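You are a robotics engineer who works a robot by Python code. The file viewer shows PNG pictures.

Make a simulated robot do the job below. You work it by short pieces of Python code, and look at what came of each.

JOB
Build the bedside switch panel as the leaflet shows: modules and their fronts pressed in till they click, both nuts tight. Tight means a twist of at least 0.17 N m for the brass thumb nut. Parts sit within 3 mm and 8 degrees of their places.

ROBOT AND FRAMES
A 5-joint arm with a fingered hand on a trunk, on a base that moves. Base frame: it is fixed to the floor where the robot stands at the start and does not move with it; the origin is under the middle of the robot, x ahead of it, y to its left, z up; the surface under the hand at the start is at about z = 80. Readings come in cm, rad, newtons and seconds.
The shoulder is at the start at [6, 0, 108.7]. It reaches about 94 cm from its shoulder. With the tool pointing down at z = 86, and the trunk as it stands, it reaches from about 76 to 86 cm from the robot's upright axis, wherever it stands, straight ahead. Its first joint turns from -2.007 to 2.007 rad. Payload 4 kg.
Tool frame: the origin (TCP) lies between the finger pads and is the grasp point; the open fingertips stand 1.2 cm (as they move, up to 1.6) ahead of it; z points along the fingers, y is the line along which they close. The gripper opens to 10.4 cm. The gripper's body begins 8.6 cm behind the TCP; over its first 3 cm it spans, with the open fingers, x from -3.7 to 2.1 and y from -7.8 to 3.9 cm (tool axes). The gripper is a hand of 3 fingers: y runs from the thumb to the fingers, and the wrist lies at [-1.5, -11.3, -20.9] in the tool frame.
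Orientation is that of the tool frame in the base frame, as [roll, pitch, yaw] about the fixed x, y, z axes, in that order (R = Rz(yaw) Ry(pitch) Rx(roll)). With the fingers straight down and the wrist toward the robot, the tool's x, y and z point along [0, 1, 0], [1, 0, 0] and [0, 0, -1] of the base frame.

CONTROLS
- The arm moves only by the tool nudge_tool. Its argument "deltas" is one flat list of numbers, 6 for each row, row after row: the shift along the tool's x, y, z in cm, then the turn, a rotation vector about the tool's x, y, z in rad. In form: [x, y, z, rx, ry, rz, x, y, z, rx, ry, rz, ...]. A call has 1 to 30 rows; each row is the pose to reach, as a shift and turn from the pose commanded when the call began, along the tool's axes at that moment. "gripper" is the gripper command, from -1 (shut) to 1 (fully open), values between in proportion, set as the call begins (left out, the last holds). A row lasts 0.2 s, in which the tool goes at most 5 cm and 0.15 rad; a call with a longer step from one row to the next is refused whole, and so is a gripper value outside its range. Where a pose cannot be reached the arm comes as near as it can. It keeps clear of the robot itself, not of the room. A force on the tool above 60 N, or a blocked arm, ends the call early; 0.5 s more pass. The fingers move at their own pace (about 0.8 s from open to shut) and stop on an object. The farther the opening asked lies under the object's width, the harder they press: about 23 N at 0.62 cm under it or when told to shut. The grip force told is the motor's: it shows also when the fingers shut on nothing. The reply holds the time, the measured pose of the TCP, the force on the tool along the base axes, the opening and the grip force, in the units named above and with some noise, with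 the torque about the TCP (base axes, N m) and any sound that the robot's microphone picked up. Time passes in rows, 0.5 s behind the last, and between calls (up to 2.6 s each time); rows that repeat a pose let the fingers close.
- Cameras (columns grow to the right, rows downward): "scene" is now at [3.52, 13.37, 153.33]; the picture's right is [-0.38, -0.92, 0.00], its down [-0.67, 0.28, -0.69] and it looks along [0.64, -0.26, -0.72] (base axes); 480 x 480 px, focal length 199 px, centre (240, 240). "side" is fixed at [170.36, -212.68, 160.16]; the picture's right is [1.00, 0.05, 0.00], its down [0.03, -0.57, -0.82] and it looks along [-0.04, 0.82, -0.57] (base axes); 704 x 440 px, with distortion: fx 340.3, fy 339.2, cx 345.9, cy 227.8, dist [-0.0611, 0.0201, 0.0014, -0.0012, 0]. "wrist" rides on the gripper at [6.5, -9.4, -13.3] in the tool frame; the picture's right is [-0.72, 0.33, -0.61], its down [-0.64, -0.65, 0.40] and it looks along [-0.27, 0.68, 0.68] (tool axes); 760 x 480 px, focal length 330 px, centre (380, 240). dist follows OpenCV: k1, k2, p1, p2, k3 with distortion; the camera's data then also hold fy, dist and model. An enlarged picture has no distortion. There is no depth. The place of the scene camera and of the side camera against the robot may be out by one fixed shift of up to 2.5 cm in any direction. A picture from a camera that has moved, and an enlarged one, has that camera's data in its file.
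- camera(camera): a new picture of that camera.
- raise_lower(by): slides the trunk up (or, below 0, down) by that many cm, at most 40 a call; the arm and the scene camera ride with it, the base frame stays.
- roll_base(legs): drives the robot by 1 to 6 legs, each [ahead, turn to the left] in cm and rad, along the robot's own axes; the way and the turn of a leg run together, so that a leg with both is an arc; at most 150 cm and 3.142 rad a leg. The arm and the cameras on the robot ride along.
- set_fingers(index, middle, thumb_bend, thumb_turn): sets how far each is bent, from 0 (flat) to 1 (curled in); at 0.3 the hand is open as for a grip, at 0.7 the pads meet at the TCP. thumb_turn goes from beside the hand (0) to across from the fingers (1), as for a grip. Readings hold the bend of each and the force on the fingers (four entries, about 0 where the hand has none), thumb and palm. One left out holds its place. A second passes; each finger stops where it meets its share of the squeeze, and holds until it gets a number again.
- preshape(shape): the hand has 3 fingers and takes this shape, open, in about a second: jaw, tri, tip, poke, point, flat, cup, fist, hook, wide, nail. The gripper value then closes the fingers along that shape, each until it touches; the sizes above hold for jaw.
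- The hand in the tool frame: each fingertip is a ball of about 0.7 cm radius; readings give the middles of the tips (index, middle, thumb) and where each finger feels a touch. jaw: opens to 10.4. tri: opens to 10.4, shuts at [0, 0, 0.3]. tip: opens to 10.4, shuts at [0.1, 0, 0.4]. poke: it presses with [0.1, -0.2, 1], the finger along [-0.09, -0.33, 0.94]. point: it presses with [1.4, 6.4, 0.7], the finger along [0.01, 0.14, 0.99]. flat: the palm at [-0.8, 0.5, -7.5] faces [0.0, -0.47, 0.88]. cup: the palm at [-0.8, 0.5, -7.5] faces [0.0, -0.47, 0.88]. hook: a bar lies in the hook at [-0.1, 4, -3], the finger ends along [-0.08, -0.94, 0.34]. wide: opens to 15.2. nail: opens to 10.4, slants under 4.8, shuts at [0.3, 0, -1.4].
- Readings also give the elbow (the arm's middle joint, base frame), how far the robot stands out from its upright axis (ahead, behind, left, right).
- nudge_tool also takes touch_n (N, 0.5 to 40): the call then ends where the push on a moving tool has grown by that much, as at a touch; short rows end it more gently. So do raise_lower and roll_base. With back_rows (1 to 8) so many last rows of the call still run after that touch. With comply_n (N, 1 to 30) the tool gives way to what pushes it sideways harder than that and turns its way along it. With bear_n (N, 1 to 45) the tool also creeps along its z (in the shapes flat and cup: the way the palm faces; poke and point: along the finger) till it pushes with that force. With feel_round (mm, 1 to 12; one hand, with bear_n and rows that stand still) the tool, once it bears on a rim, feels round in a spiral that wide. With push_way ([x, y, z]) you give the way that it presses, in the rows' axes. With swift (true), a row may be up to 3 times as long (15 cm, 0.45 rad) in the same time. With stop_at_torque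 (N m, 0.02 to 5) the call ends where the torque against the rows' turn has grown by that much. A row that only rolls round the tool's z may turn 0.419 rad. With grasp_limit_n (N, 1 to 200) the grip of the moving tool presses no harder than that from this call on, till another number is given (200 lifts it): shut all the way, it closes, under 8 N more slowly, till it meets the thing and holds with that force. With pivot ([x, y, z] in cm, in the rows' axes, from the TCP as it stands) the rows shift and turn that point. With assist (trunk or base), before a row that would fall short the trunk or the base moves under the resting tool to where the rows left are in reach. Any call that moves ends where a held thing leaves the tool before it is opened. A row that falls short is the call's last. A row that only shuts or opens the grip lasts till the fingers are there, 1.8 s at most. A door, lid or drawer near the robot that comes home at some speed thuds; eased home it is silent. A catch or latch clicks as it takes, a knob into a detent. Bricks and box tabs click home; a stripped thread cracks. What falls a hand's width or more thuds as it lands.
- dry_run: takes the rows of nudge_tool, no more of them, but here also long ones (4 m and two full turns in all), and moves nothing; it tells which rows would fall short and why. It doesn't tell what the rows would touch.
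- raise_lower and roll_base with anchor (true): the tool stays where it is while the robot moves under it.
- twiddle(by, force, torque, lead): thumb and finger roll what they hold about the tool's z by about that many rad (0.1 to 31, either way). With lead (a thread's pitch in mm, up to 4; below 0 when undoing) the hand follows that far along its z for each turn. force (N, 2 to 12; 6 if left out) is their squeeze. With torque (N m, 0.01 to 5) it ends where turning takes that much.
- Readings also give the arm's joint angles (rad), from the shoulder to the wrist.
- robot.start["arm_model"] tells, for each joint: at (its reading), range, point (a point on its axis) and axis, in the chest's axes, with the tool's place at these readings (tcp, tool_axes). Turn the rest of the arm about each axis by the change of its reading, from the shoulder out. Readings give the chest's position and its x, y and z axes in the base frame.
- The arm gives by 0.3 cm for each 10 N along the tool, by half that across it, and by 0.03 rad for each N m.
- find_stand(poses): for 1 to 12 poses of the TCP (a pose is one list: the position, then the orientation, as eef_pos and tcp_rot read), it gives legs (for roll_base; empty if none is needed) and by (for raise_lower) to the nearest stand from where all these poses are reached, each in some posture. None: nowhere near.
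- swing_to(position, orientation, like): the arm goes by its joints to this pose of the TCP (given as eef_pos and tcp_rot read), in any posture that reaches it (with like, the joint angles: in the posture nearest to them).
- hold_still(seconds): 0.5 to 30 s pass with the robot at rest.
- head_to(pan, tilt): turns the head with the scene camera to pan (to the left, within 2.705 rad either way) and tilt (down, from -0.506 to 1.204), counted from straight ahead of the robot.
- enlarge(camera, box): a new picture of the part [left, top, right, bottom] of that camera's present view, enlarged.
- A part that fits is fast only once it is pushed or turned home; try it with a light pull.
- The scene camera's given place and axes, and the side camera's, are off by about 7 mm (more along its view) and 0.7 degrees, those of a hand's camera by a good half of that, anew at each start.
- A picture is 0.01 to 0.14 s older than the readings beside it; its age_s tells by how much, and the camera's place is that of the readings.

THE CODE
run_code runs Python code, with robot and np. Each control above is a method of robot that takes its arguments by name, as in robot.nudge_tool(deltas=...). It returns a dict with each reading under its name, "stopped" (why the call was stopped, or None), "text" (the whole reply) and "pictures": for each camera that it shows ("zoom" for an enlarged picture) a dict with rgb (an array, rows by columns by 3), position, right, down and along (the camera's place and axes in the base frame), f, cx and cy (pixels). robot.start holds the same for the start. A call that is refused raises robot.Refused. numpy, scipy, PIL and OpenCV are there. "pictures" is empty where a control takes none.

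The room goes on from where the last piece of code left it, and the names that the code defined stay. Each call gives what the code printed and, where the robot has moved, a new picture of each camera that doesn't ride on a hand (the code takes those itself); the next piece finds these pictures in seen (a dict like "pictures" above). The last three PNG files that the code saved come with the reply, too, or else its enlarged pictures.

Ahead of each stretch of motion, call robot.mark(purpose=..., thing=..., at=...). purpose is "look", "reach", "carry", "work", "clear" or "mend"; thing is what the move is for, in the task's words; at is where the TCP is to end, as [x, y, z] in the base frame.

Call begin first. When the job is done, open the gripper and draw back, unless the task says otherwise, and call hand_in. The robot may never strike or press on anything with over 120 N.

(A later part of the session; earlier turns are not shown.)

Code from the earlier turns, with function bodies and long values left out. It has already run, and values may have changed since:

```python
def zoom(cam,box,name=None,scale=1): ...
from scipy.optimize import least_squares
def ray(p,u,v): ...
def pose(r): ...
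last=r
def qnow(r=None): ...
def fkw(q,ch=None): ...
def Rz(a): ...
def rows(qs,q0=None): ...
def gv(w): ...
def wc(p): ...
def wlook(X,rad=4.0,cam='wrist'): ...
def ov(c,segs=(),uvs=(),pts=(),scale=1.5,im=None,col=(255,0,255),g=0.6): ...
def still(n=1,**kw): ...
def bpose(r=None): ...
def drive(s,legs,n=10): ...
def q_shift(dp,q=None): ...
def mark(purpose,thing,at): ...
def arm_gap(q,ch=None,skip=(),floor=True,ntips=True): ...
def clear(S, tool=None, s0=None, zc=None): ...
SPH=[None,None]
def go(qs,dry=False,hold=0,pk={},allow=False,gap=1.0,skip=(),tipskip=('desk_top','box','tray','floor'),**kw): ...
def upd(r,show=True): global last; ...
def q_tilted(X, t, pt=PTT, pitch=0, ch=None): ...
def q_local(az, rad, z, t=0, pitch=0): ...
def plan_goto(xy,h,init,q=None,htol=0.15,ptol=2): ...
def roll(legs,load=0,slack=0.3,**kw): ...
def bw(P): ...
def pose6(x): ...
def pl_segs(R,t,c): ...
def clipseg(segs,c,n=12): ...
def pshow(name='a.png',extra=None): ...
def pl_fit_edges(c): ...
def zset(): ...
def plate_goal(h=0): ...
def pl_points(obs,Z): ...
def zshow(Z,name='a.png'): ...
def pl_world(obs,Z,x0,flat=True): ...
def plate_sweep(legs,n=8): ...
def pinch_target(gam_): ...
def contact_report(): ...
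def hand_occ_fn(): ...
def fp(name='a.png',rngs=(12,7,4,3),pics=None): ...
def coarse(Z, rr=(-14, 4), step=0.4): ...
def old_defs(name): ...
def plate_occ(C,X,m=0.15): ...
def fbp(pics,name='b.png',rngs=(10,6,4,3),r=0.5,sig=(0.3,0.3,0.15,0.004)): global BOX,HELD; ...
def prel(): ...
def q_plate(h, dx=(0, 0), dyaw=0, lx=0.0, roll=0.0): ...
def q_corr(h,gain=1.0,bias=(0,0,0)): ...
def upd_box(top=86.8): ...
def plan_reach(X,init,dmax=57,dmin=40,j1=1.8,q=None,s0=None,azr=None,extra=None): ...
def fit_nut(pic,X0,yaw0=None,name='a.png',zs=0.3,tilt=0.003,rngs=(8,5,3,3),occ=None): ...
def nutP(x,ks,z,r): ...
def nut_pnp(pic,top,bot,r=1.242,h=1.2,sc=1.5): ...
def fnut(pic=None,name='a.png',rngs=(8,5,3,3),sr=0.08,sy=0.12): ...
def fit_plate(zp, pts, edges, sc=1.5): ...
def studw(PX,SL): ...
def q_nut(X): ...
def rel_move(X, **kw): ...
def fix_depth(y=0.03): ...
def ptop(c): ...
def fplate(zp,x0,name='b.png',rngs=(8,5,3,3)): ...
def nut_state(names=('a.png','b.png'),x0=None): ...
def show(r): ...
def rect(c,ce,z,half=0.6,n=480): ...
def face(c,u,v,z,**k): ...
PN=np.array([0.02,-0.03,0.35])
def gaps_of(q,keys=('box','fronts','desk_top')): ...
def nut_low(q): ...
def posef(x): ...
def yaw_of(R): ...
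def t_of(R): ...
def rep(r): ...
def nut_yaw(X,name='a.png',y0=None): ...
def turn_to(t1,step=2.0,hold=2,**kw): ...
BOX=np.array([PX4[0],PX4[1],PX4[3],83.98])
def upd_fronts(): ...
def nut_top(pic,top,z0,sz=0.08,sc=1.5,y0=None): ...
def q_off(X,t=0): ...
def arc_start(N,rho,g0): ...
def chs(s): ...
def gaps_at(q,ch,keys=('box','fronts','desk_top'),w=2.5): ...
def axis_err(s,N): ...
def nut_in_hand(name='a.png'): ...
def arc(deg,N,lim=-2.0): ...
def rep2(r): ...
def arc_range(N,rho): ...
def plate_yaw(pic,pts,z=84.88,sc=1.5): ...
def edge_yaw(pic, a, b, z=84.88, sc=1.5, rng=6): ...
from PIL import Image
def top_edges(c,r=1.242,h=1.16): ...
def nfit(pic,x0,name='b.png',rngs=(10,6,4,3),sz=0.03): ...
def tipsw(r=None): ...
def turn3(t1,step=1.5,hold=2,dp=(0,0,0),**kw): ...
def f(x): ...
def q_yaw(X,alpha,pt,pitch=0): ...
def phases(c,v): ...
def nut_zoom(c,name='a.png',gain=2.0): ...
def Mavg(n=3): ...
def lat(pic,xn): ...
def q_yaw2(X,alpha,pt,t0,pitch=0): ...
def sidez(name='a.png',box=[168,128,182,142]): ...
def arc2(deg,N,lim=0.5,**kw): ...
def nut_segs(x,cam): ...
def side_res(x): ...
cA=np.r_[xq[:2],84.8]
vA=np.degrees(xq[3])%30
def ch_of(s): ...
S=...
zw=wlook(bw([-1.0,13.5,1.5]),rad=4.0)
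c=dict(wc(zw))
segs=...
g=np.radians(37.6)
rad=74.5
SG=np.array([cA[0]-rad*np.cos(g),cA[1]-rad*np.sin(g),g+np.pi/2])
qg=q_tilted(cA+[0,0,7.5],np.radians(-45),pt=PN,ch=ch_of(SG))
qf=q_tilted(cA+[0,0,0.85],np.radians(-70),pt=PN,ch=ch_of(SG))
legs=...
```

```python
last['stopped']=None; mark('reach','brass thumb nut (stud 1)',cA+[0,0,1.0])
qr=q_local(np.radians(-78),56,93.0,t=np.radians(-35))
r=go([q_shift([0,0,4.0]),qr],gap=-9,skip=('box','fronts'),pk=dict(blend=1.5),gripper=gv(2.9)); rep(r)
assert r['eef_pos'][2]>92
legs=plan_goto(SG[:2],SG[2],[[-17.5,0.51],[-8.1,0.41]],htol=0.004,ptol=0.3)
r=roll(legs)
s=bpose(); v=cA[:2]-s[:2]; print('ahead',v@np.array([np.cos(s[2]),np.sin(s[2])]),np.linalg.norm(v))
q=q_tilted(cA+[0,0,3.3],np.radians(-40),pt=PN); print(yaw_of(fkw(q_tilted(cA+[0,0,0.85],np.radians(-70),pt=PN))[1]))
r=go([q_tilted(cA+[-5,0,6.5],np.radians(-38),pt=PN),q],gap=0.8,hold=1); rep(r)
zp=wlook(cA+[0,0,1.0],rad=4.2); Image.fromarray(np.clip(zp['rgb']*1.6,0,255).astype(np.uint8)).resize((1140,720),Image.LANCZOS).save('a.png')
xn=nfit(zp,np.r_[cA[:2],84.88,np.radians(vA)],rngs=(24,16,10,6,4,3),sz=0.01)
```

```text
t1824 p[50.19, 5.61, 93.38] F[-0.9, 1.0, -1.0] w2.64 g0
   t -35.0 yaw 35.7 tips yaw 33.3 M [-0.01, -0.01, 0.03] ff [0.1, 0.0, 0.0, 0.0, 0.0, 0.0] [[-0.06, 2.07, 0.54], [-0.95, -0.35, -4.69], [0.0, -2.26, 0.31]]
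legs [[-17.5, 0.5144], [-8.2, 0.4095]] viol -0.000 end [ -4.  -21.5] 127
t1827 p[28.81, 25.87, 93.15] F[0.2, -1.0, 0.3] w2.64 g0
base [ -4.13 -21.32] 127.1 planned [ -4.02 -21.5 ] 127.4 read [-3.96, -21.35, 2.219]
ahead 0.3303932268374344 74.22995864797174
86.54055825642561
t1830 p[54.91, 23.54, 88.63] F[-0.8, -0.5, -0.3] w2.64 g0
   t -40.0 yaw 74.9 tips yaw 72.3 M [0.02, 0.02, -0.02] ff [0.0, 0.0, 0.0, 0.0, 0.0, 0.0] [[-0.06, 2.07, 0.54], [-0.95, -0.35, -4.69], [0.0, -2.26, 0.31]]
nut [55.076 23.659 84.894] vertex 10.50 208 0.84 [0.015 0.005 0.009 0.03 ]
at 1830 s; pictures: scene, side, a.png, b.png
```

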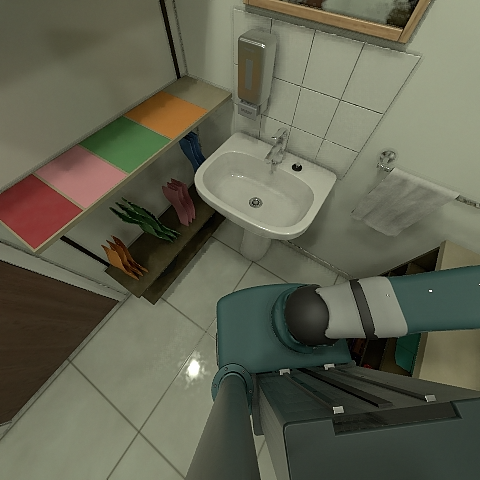

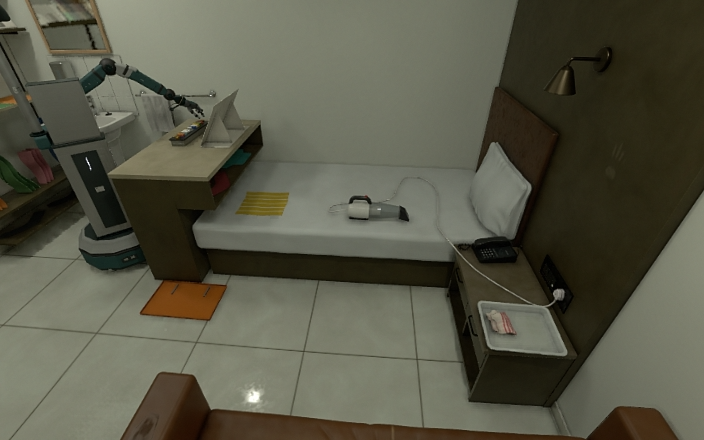

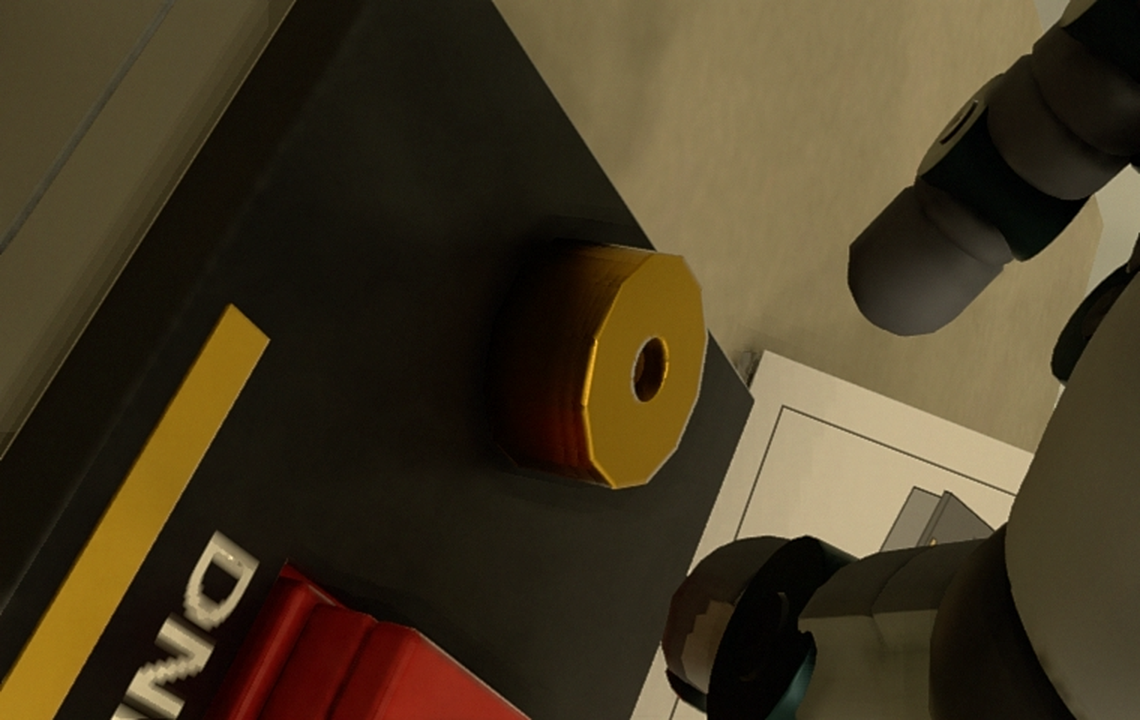

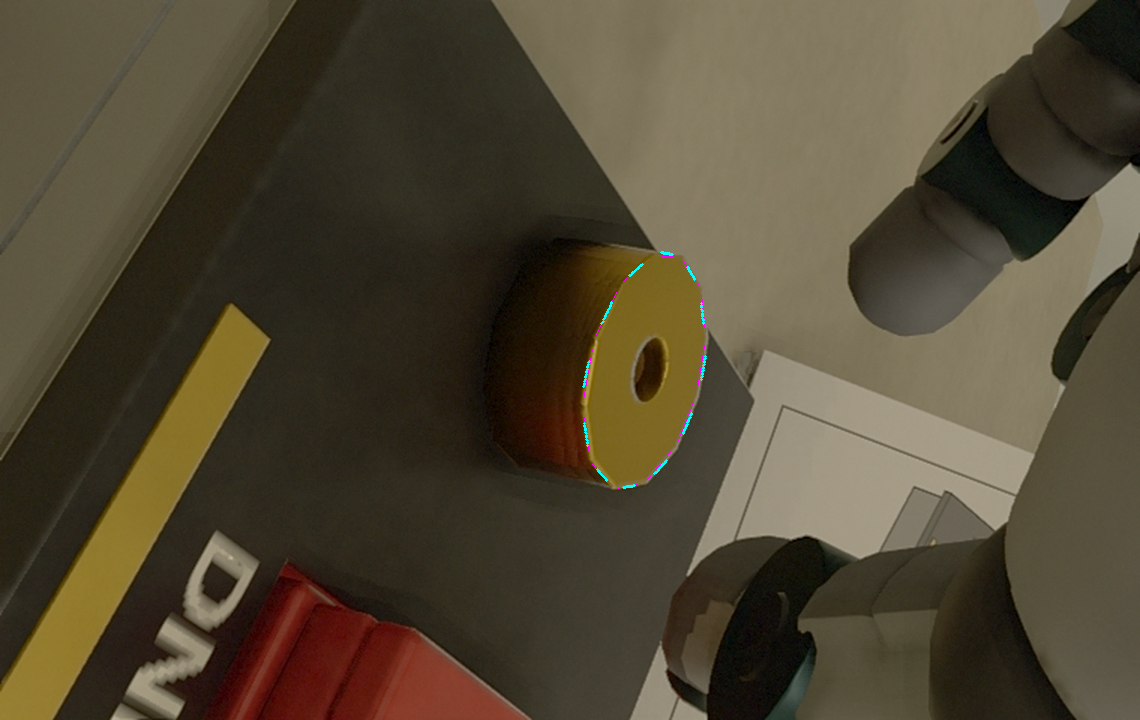

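```python
def tri(obs):
    A=np.zeros((3,3)); b=np.zeros(3)
    for c,uv in obs:
        o,d=ray(c,uv[0]/1.5,uv[1]/1.5); d=d/np.linalg.norm(d); M=np.eye(3)-np.outer(d,d); A+=M; b+=M@o
    X=np.linalg.solve(A,b); return X,[round(float(np.linalg.norm(np.cross(X-ray(c,uv[0]/1.5,uv[1]/1.5)[0],ray(c,uv[0]/1.5,uv[1]/1.5)[1]/np.linalg.norm(ray(c,uv[0]/1.5,uv[1]/1.5)[1])))),2) for c,uv in obs]
X,e=tri([(wc(zw),(585,410)),(wc(zp),(413,627))]); H,e2=tri([(wc(zw),(477,31)),(wc(zp),(650,369))]); print(X,e,H,e2,Rz(BOX[2]).T@(X-H))
X2,e=tri([(wc(zw),(482,427)),(wc(zp),(286,565))]); print(Rz(BOX[2]).T@(X2-H),e)
```

```text
[52.672 20.269 86.239] [0.03, 0.03] [54.953 23.662 86.106] [0.03, 0.03] [-2.051 -3.537  0.132]
[-2.328 -3.347 -1.169] [0.02, 0.02]
at 1830 s; pictures: none, as the robot has not moved
```

```python
p,R=pose(zp['read']); zt=wlook(p+R@np.array([0.6,-2.9,-1.2]),rad=2.2); Image.fromarray(np.clip(zt['rgb']*3.0,0,255).astype(np.uint8)).resize((1140,720),Image.LANCZOS).save('a.png')
zs=zoom('side',[192,104,208,120]); im=Image.fromarray(np.clip(zs['rgb']*2.0,0,255).astype(np.uint8)); im.resize((1100,688),Image.LANCZOS).save('b.png')
```

```text
at 1830 s; pictures: a.png, b.png
```

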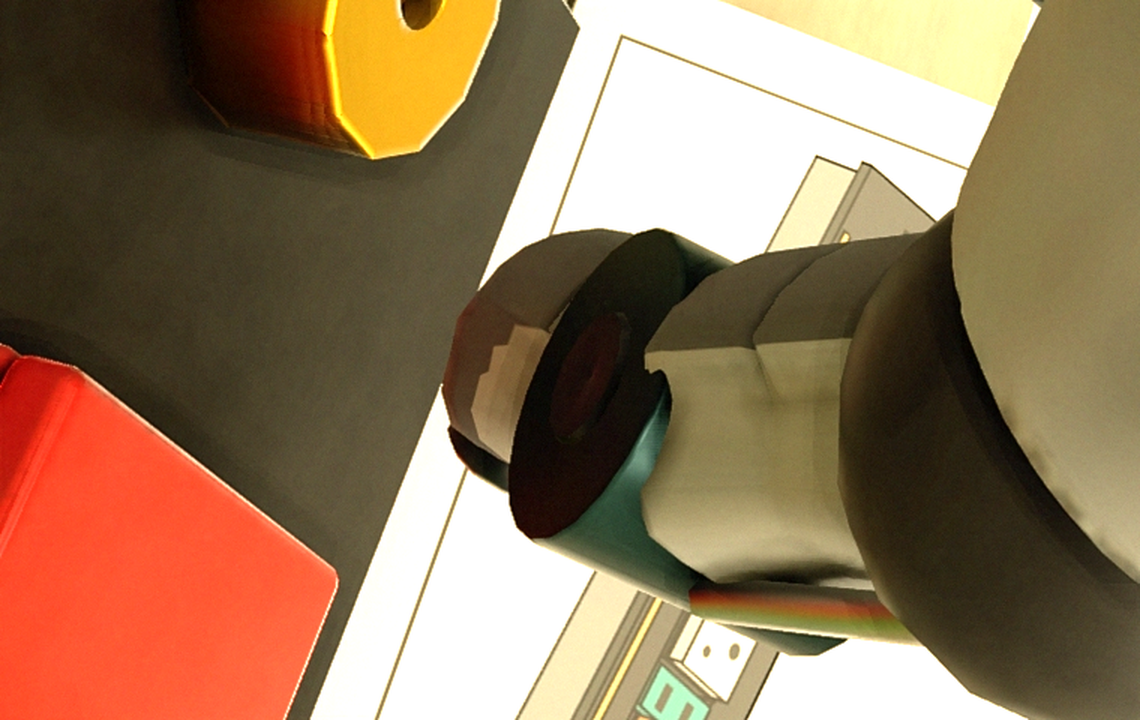

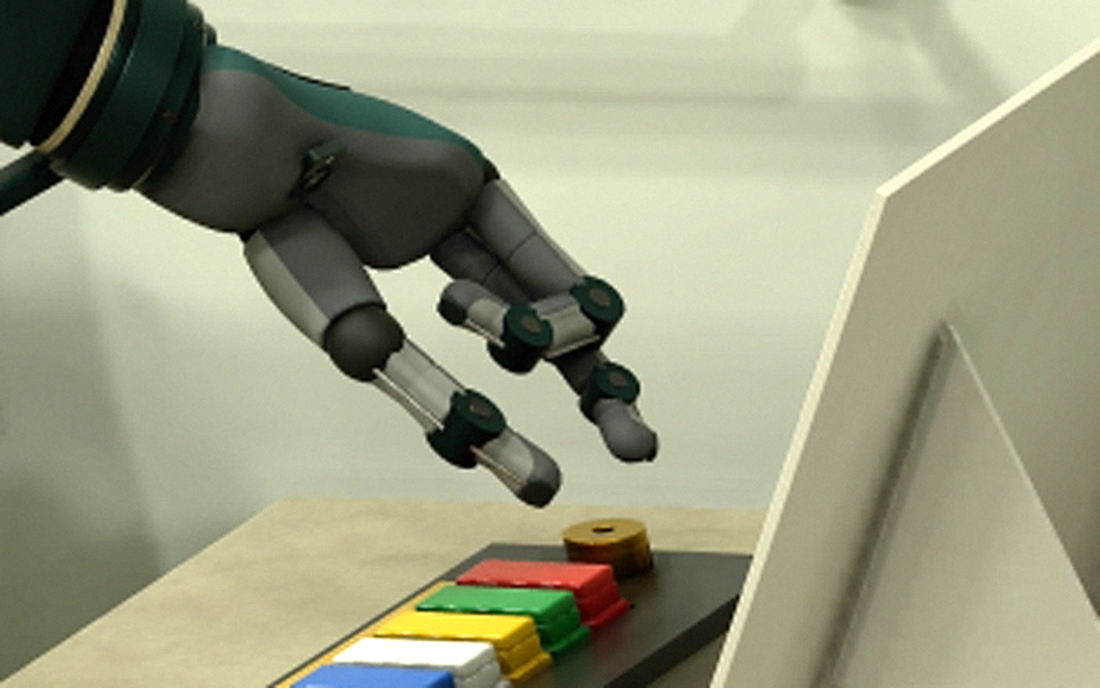

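```python
cA=np.r_[54.97,23.67,84.87]; PC=np.array([0.0,-0.22,0.36])
qs=[q_tilted(cA+[0,0,h],np.radians(t),pt=PC) for h,t in((3.1,-45),(2.7,-51),(2.25,-56),(1.8,-58),(1.45,-58),(1.2,-58),(1.05,-58),(0.97,-58),(0.97,-58))]
r=upd(robot.nudge_tool(deltas=rows(qs),touch_n=2)); rep(r); print(tipsw()-cA)
zp=wlook(cA+[0,0,1.0],rad=3.2); c=dict(wc(zp)); c['rgb']=np.clip(zp['rgb']*1.8,0,255).astype(np.uint8)
ov(c,nut_segs(np.r_[cA,np.radians(10.5)],c)).save('a.png')
zs=zoom('side',[192,108,208,124]); im=Image.fromarray(np.clip(zs['rgb']*2.0,0,255).astype(np.uint8)); im.crop((260,205,480,345)).resize((1200,764),Image.LANCZOS).save('b.png')
```

```text
t1832 p[54.52, 23.88, 85.93] F[-0.1, 0.0, -0.1] w2.67 g0
   t -57.9 yaw 83.7 tips yaw 80.4 M [0.01, 0.0, 0.01] ff [0.1, 0.0, 0.0, 0.0, 0.1, 0.0] [[-0.06, 2.07, 0.54], [-0.95, -0.35, -4.69], [-0.04, -2.29, 0.25]]
[[ 0.263  2.214  0.82 ]
 [-3.936  0.248  4.356]
 [-0.469 -2.092  0.966]]
at 1832 s; pictures: scene, side, a.png, b.png
```

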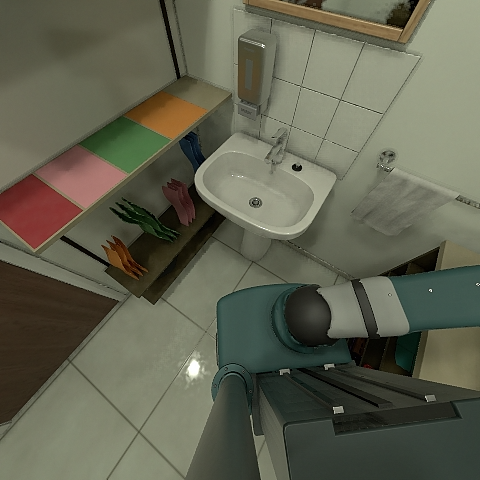

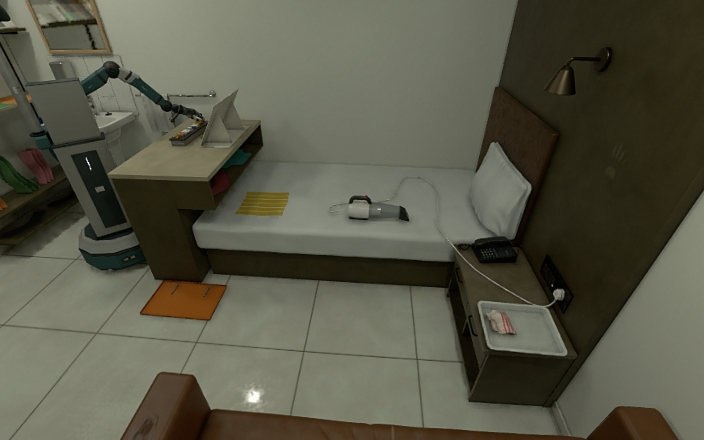

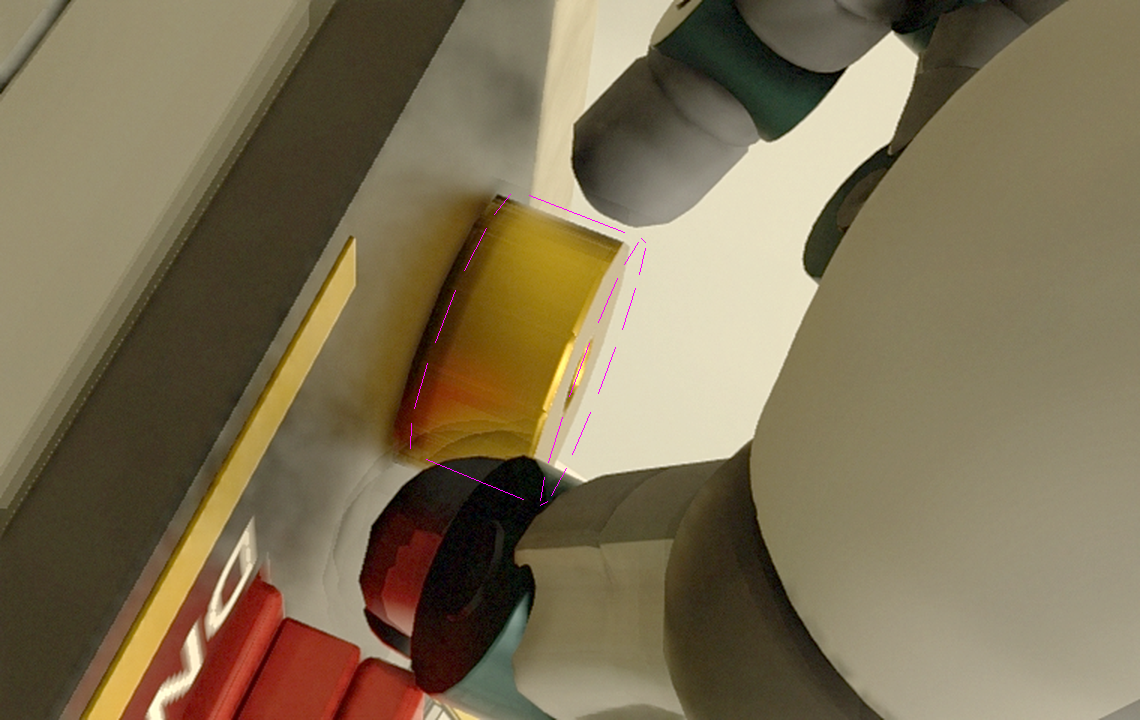

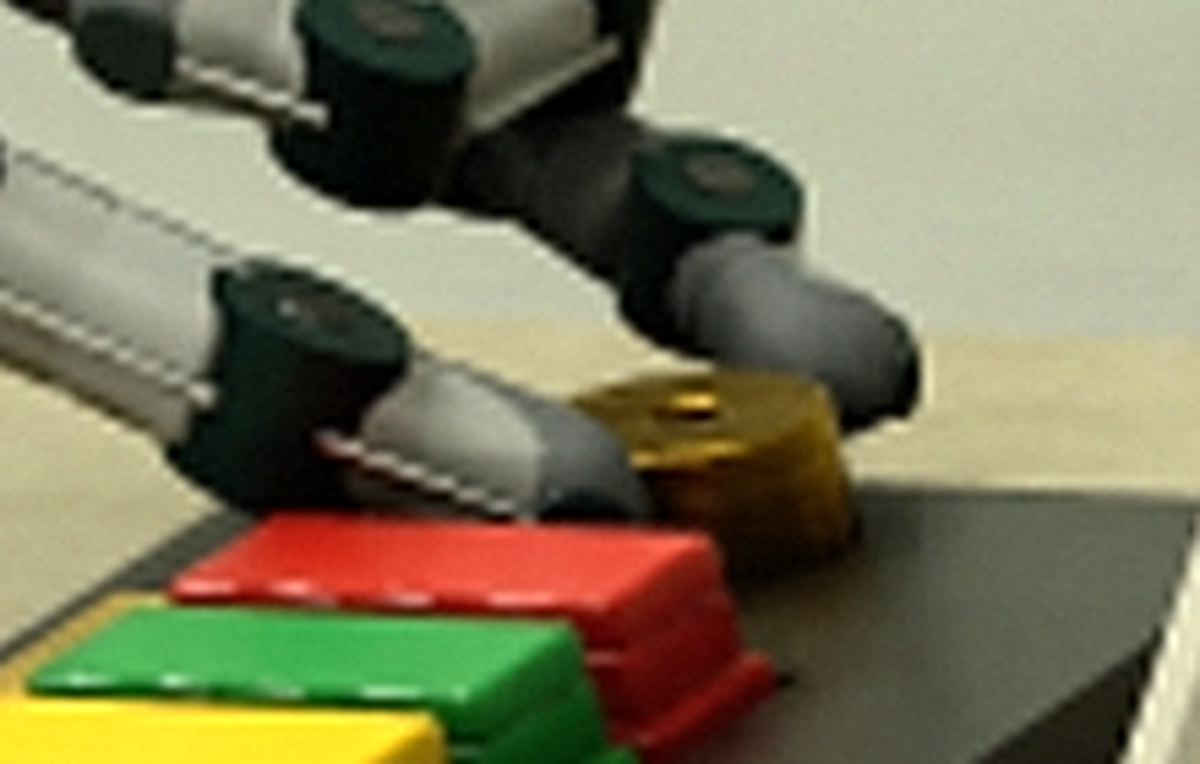

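```python
q=q_shift([0.05,0.0,-0.11])
r=upd(robot.nudge_tool(deltas=rows([q,q]),touch_n=2)); rep(r)
if max(r['finger forces'])<0.4:
    mark('work','brass thumb nut (stud 1)',fkw(q)[0])
    r=still(8,gripper=-1,grasp_limit_n=17.5); rep(r); print(r['bend'],tipsw()-cA)
def lookA(c_=None):
    c_=cA if c_ is None else c_
    zp=wlook(np.r_[c_[:2],85.7],rad=3.0); Image.fromarray(np.clip(zp['rgb']*1.8,0,255).astype(np.uint8)).resize((1140,720),Image.LANCZOS).save('a.png')
    zs=zoom('side',[192,108,208,124]); im=Image.fromarray(np.clip(zs['rgb']*2.0,0,255).astype(np.uint8)); im.crop((260,205,480,345)).resize((1200,764),Image.LANCZOS).save('b.png'); return zp
zp=lookA()
```

```text
t1832 p[54.6, 24.06, 85.77] F[0.6, -0.6, -0.6] w2.67 g0
   t -57.9 yaw 83.7 tips yaw 80.4 M [-0.02, -0.01, 0.02] ff [0.0, 0.0, 0.0, 0.0, 0.2, 0.1] [[-0.06, 2.07, 0.54], [-0.95, -0.35, -4.69], [-0.04, -2.29, 0.25]]
t1834 p[54.61, 24.09, 85.77] F[0.84, -0.83, 0.18] w1.53 g18 touch: [[0.0, 0.8, 0.47], None, [0.03, -1.48, 0.21]]
   t -57.9 yaw 83.7 tips yaw 81.7 M [0.01, -0.04, 0.08] ff [15.2, 0.1, 0.1, 0.0, 17.2, 0.0] [[0.11, 1.25, 0.44], [-0.82, -0.31, -5.78], [0.01, -2.01, 0.24]]
[0.65, 1.0, 0.61, 1.0] [[ 0.089  1.628  0.573]
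 [-4.83   0.598  4.664]
 [-0.382 -1.6    0.764]]
at 1835 s; pictures: scene, side, a.png, b.png
```

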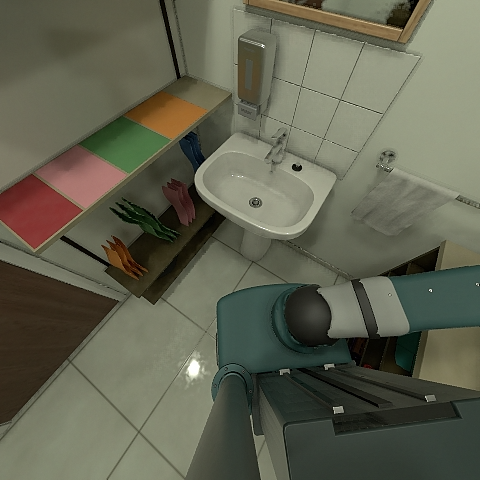

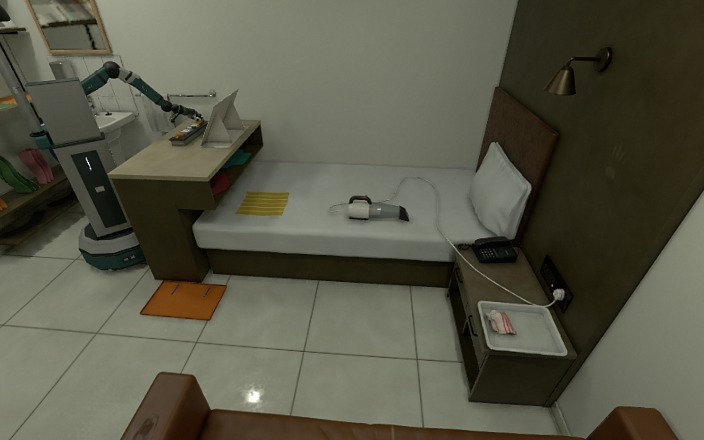

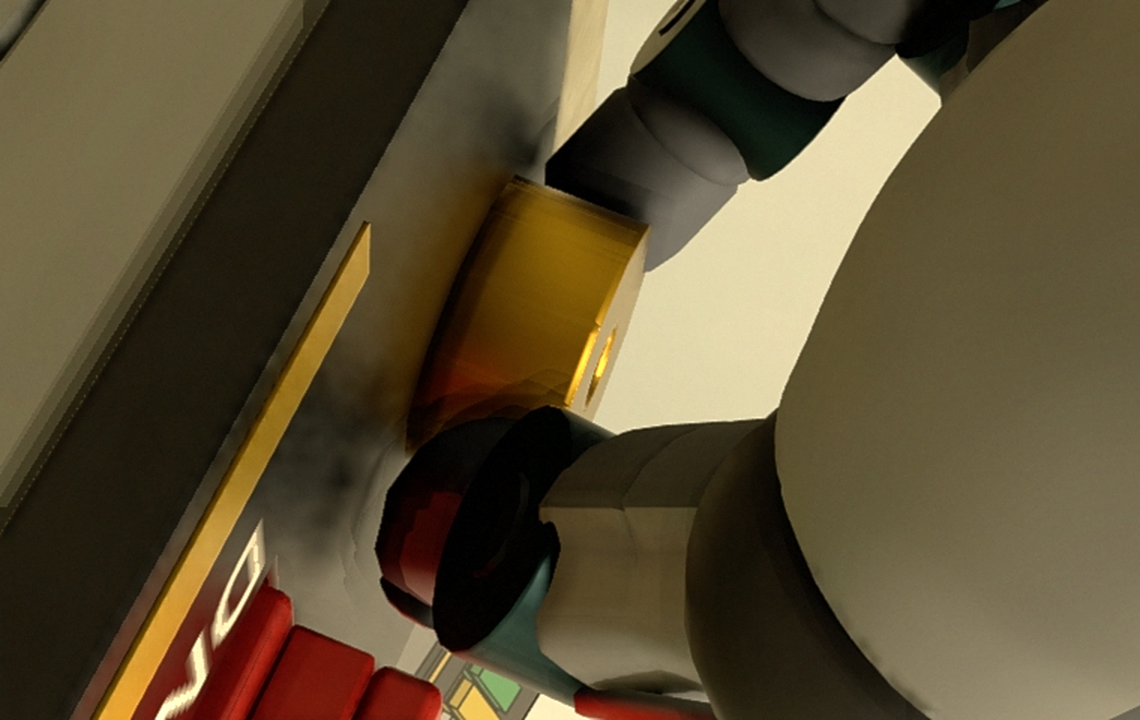

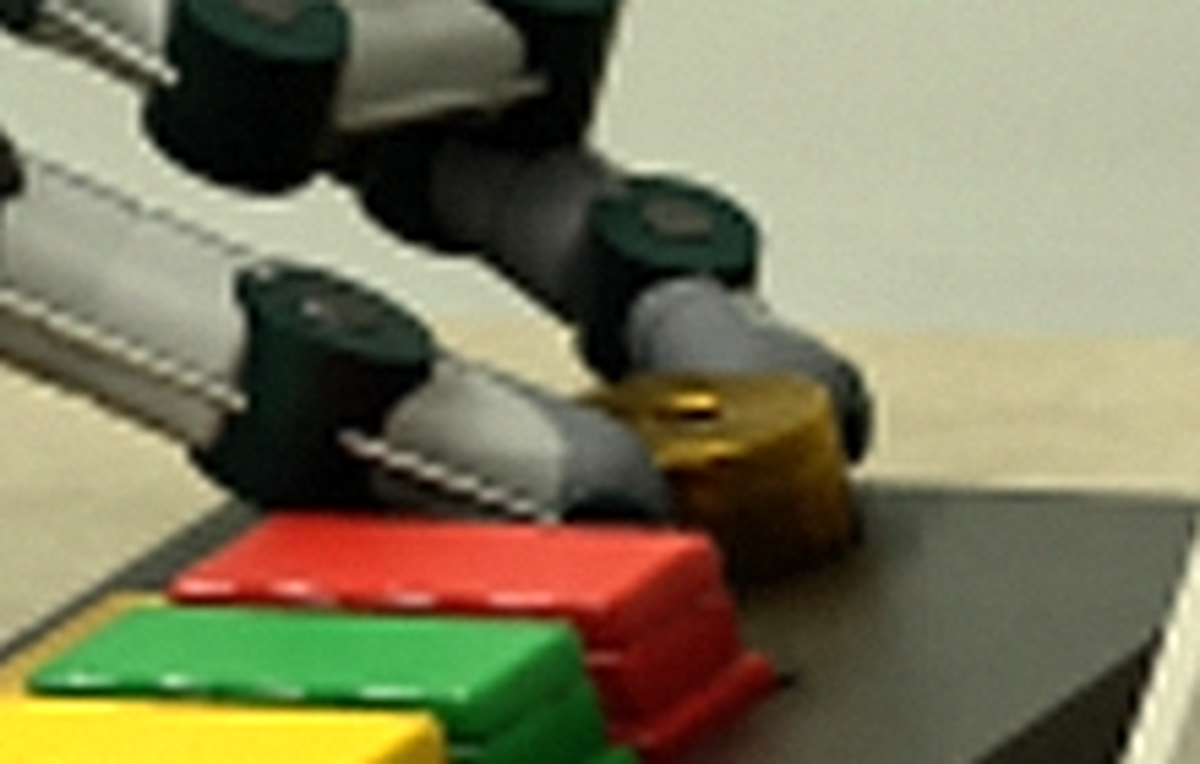

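```python
r=arc2(9,cA,touch_n=25); Mavg(2); print(tipsw()-cA); zp=lookA()
```

```text
t1838 p[54.66, 24.07, 85.89] F[-1.5, 0.7, -0.2] w1.48 g18 touch: [[0.09, 0.89, 0.51], None, [-0.04, -1.41, 0.46]]
base [-10.37 -11.62] 118.1 planned [-10.26 -11.68] 118.1 read [-10.56, -11.45, 2.066]
   t -57.9 yaw 74.7 tips yaw 72.6 M [0.0, -0.01, -0.03] ff [15.5, 0.0, 0.0, 0.0, 15.9, 0.1] [[0.16, 1.15, 0.41], [-0.82, -0.31, -5.78], [0.2, -1.75, 0.31]]
   M [-0.03 -0.01  0.02] mean [ 0.013 -0.003 -0.007] F [-2.   0.6 -0.1] [9.1, 0.0, 0.1, 0.0, 9.4, 0.1] [[0.01, 1.3, 0.44], [-0.82, -0.31, -5.78], [0.16, -1.86, 0.27]] [[-0.02, 0.97, 0.5], None, [-0.03, -1.37, 0.5]]
[[ 0.338  1.536  0.746]
 [-4.733  1.263  4.768]
 [-0.715 -1.452  0.712]]
at 1839 s; pictures: scene, side, a.png, b.png
```

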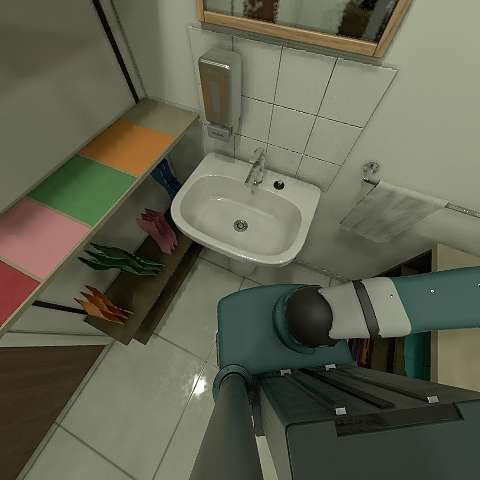

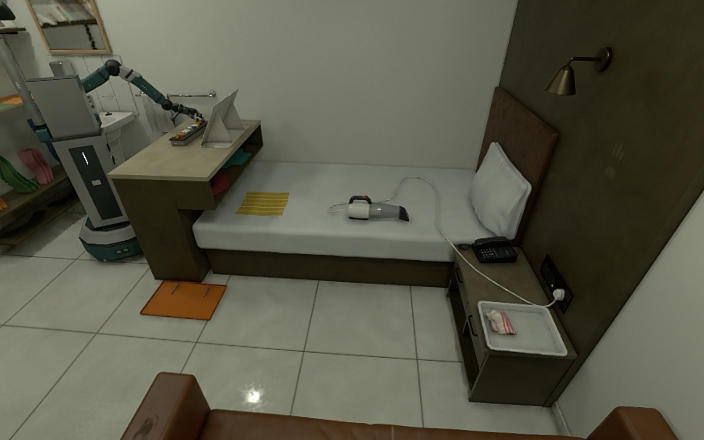

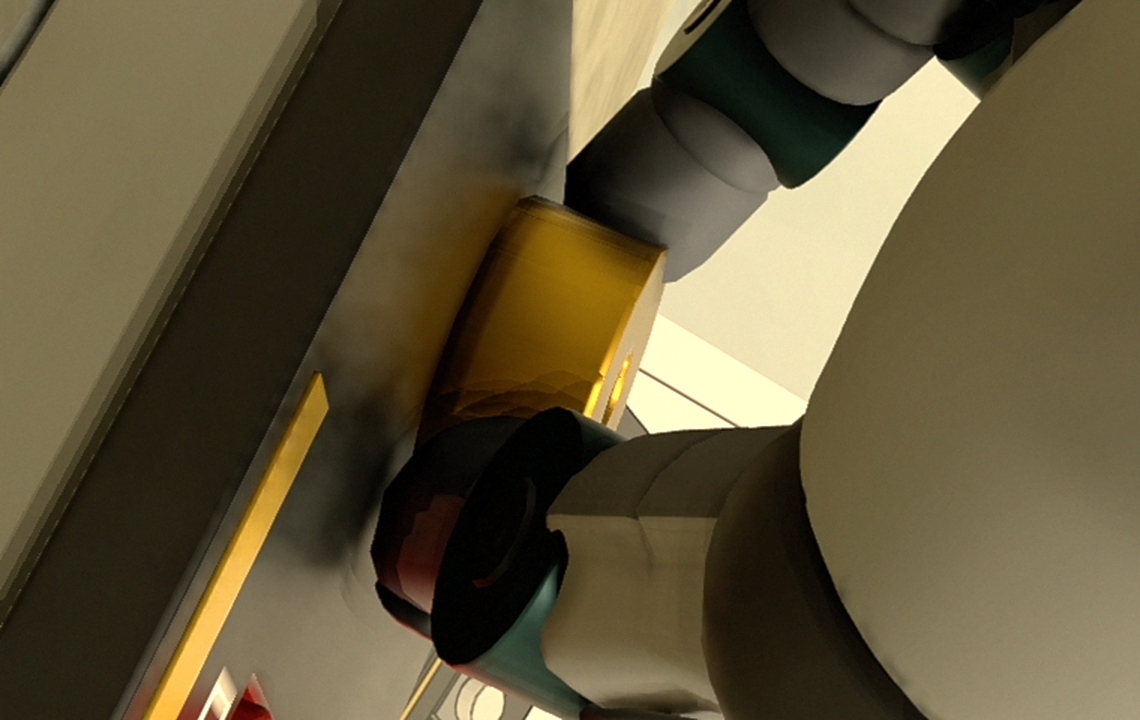

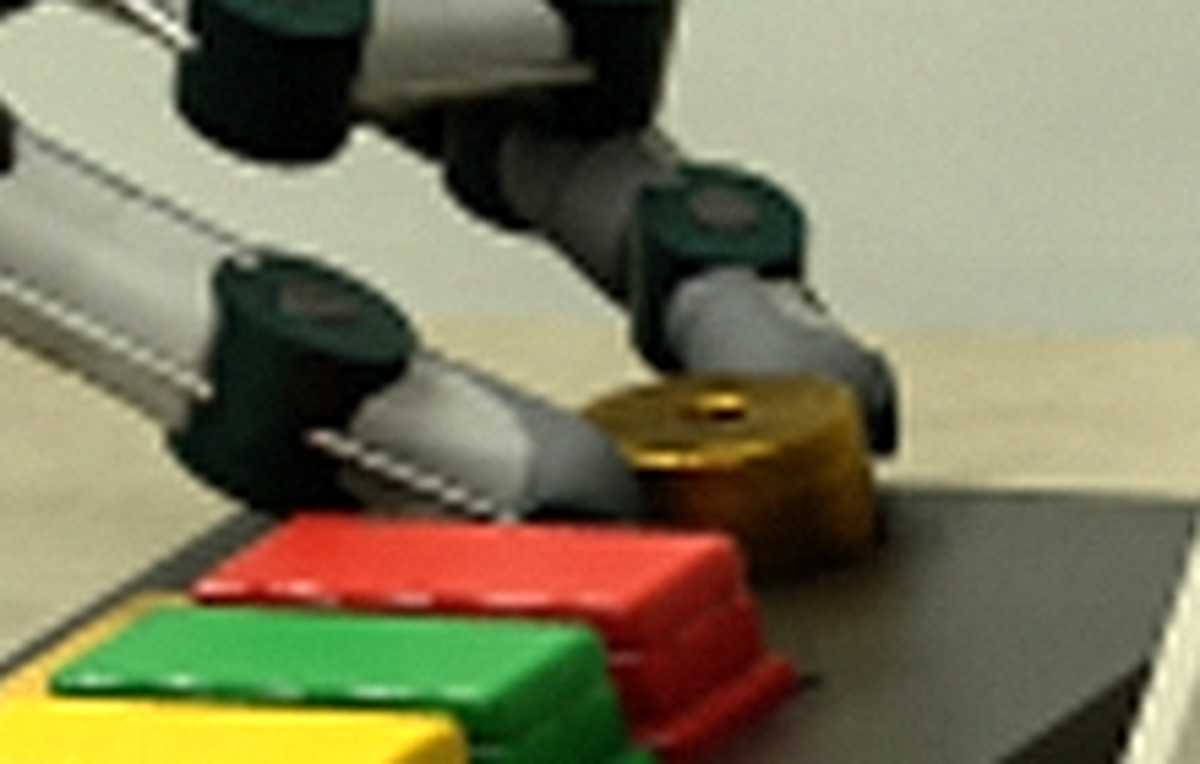

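```python
mark('mend','brass thumb nut (stud 1)',cA+[0,0,3.0]); cA=cA+[0.2,0,0]
qs=[qnow()]+[q_tilted(cA+[0,0,h],np.radians(t),pt=PC) for h,t in((1.4,-58),(2.1,-54),(2.7,-47),(3.0,-40),(3.0,-40))]
r=upd(robot.nudge_tool(deltas=rows(qs),gripper=gv(2.9))); rep(r)
zp=wlook(cA+[0,0,1.0],rad=2.5); Image.fromarray(np.clip(zp['rgb']*1.6,0,255).astype(np.uint8)).resize((1140,720),Image.LANCZOS).save('a.png')
xn=nfit(zp,np.r_[cA[:2],84.88,np.radians(vA-3)],rngs=(24,16,10,6,4,3),sz=0.01)
```

```text
t1841 p[55.08, 23.99, 87.99] F[0.7, 0.9, 0.1] w2.76 g0
   t -40.2 yaw 66.2 tips yaw 65.1 M [-0.04, 0.03, -0.01] ff [0.1, 0.1, 0.0, 0.0, 0.0, 0.0] [[-0.02, 2.28, 0.46], [-0.93, -0.49, -4.63], [-0.03, -2.27, 0.31]]
nut [54.712 23.594 84.864] vertex 4.91 183 0.77 [0.021 0.004 0.011 0.015]
at 1841 s; pictures: scene, side, a.png, b.png
```

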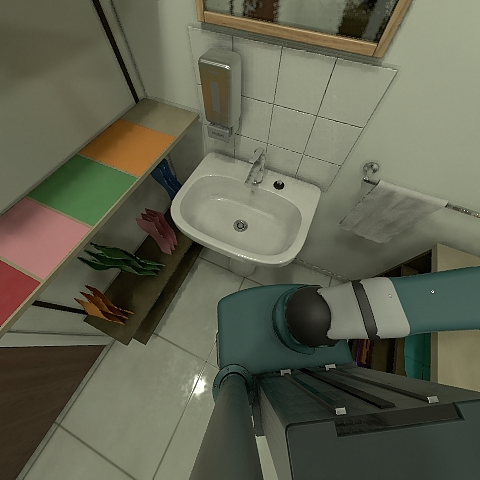

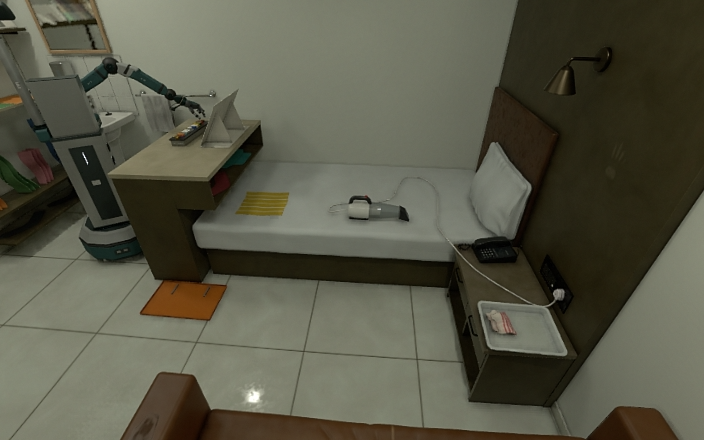

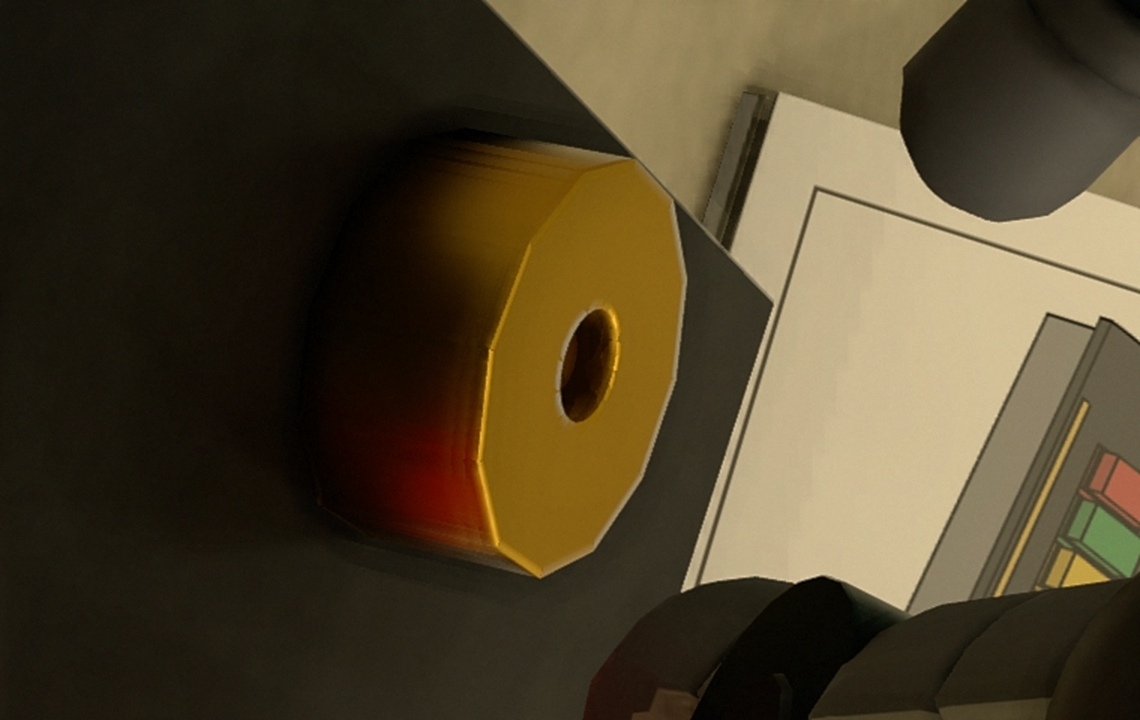

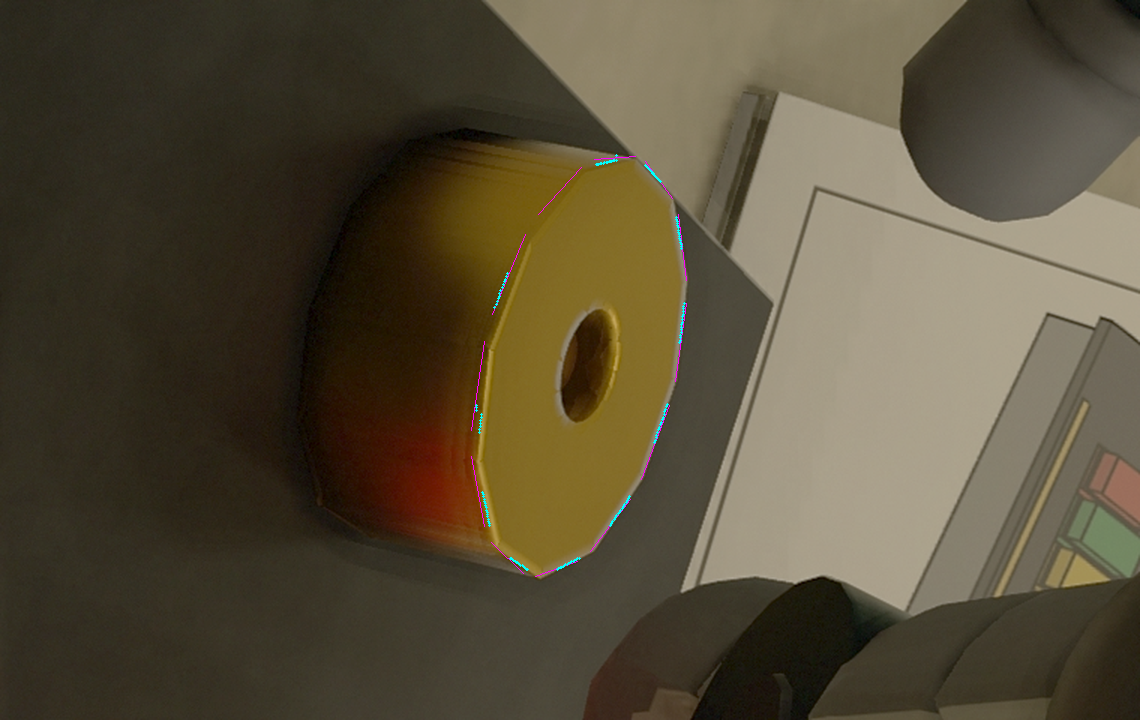

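```python
top=dict(enumerate([(636,158),(674,200),(687,276),(676,379),(643,475),(594,551),(540,578),(495,546),(477,461),(488,350),(528,245),(584,172)]))
xq=nut_top(zp,top,84.85,sz=0.1)
print(edge_yaw(zp,(488,5),(625,147)),edge_yaw(zp,(771,310),(683,588)))
zw=wlook(cA+[-1,-1,0.5],rad=6); Image.fromarray(np.clip(zw['rgb']*1.6,0,255).astype(np.uint8)).resize((1140,720),Image.LANCZOS).save('a.png')
```

```text
nut [54.979 23.627 84.699] vertex 0 at 99.7 res 0.95
-5.114785210425026 -4.577215812943592
at 1841 s; pictures: a.png
```

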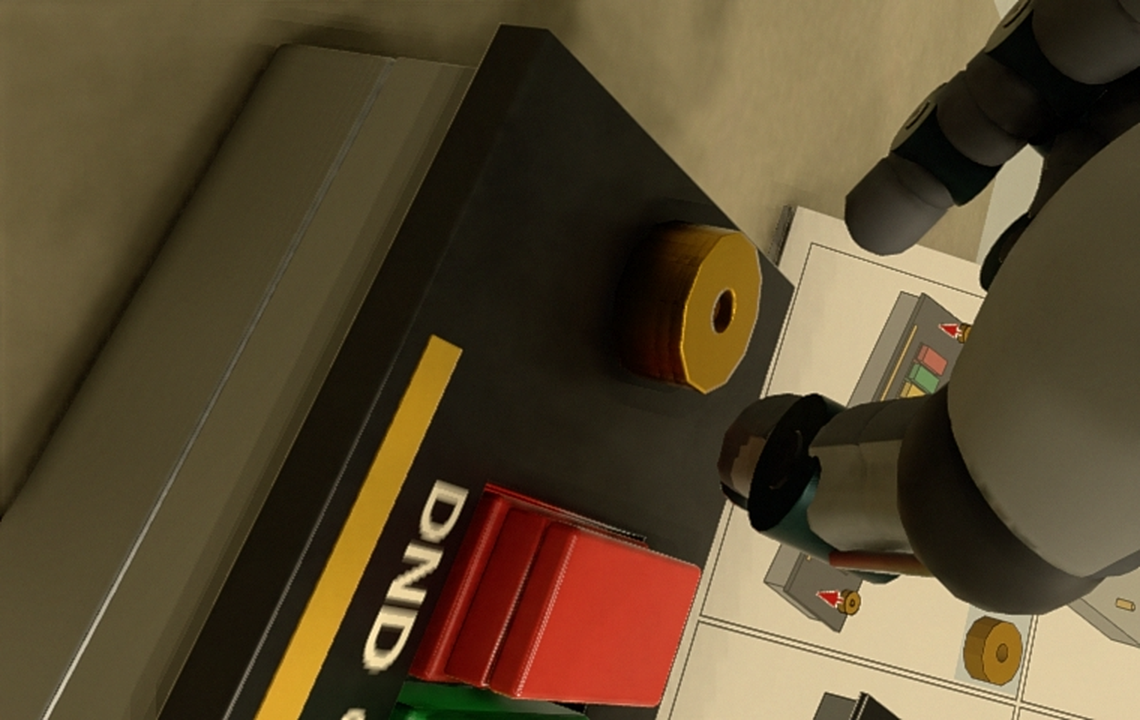

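```python
cA=np.r_[55.1,23.65,84.8]; vA=9.7; BOX[2]=np.radians(-4.6); BOX[:2]=cA[:2]-(Rz(BOX[2])@[0.08,17.05,0])[:2]; upd_box(84.8); upd_fronts()
for rad in(78,80,82):
    out=[]
    for gb in(44,43,42,25,23,21):
        g=np.radians(gb); S=np.array([[cA[0]-rad*np.cos(g),cA[1]-rad*np.sin(g),g+np.pi/2]]); SPH[1]=None; G=clear(S).ravel()
        q=q_tilted(cA+[0,0,0.95],np.radians(-58),pt=PN,ch=ch_of(S[0])); a=yaw_of(fkw(q,ch_of(S[0]))[1])
        out.append('%d:%.1f(%d) a%.1f'%(gb,G.min(),G.argmin(),a))
    print(rad,out)
g=np.radians(43.0); rad=80; SG=np.array([cA[0]-rad*np.cos(g),cA[1]-rad*np.sin(g),g+np.pi/2])
qr=q_shift([0,0,2.6]); legs=plan_goto(SG[:2],SG[2],[[-8,-0.25],[-13,0.5]],q=qr,htol=0.004,ptol=0.3)
if legs:
    for s_ in drive(bpose(),legs,4): print(s_.round(2),fkw(qr,ch_of(s_))[0].round(1),arm_gap(qr,ch_of(s_)))
```

```text
78 ['44:-0.5(0) a90.2', '43:0.6(0) a89.2', '42:1.8(0) a88.2', '25:5.2(2) a71.2', '23:2.5(2) a69.2', '21:-0.2(2) a67.2']
80 ['44:0.7(0) a90.2', '43:1.8(0) a89.2', '42:3.0(0) a88.2', '25:5.1(2) a71.2', '23:2.3(2) a69.2', '21:-0.5(2) a67.2']
82 ['44:1.8(0) a90.3', '43:3.0(0) a89.3', '42:4.2(0) a88.3', '25:5.0(2) a71.3', '23:2.2(2) a69.3', '21:-0.7(2) a67.3']
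legs [[294.88, 3.5091], [183.96, -9.2447]] viol -775.777 end [-162.6 -146.8] -211
at 1841 s; pictures: none, as the robot has not moved
```

```python
s0=bpose()
def legs2(SG,x0,w=0.02):
    f=lambda x:np.r_[(drive(s0,x.reshape(-1,2),1)[-1]-SG)*[1,1,80],w*x[::2],w*40*x[1::2]]
    x=least_squares(f,np.array(x0,float).ravel()).x; return [[round(float(a),2),round(float(t),4)] for a,t in x.reshape(-1,2)]
legs=legs2(SG,[[-9,-0.33],[-12,0.6]]); print(legs,drive(s0,legs)[-1],SG)
S=drive(s0,legs,5); SPH[1]=None; print(clear(S[1:],qr,s0).reshape(-1,len(S)-1).min(1).round(1))
for s_ in S: print(s_.round(2),fkw(qr,ch_of(s_))[0].round(1),arm_gap(qr,ch_of(s_)))
```

```text
[[-19.21, -0.304], [-1.4, 0.5646]] [ -3.362 -30.878   2.321] [ -3.408 -30.91    2.321]
[ 1.8 15.3 13.7 30.  10.6 36.3 -5.3]
[-10.33 -11.59   2.06] [55.1 24.  90.7] (3.4, 'fronts', 'thumb')
[ -8.62 -15.03   2.  ] [58.8 16.5 90.7] (3.3, 'fronts', 'thumb')
[ -7.13 -18.57   1.94] [62.1  8.8 90.7] (5.4, 'box', 'thumb')
[ -5.86 -22.2    1.88] [64.9  0.9 90.7] (3.7, 'leaf2', 'index')
[ -4.81 -25.89   1.82] [67.2 -7.1 90.7] (0.8, 'leaf2', 'index')
[ -3.98 -29.65   1.76] [ 69.1 -15.3  90.7] (-1.3, 'leaf2', 'knM')
[ -3.92 -29.92   1.87] [67.1 -7.4 90.7] (1.0, 'leaf2', 'index')
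[ -3.82 -30.18   1.98] [64.2  0.2 90.7] (4.2, 'leaf1', 'index')
[ -3.69 -30.43   2.1 ] [60.4  7.4 90.7] (4.7, 'fronts', 'thumb')
[ -3.54 -30.66   2.21] [55.9 14.2 90.7] (3.0, 'fronts', 'index')
[ -3.36 -30.88   2.32] [50.7 20.4 90.7] (3.4, 'fronts', 'thumb')
at 1841 s; pictures: none, as the robot has not moved
```

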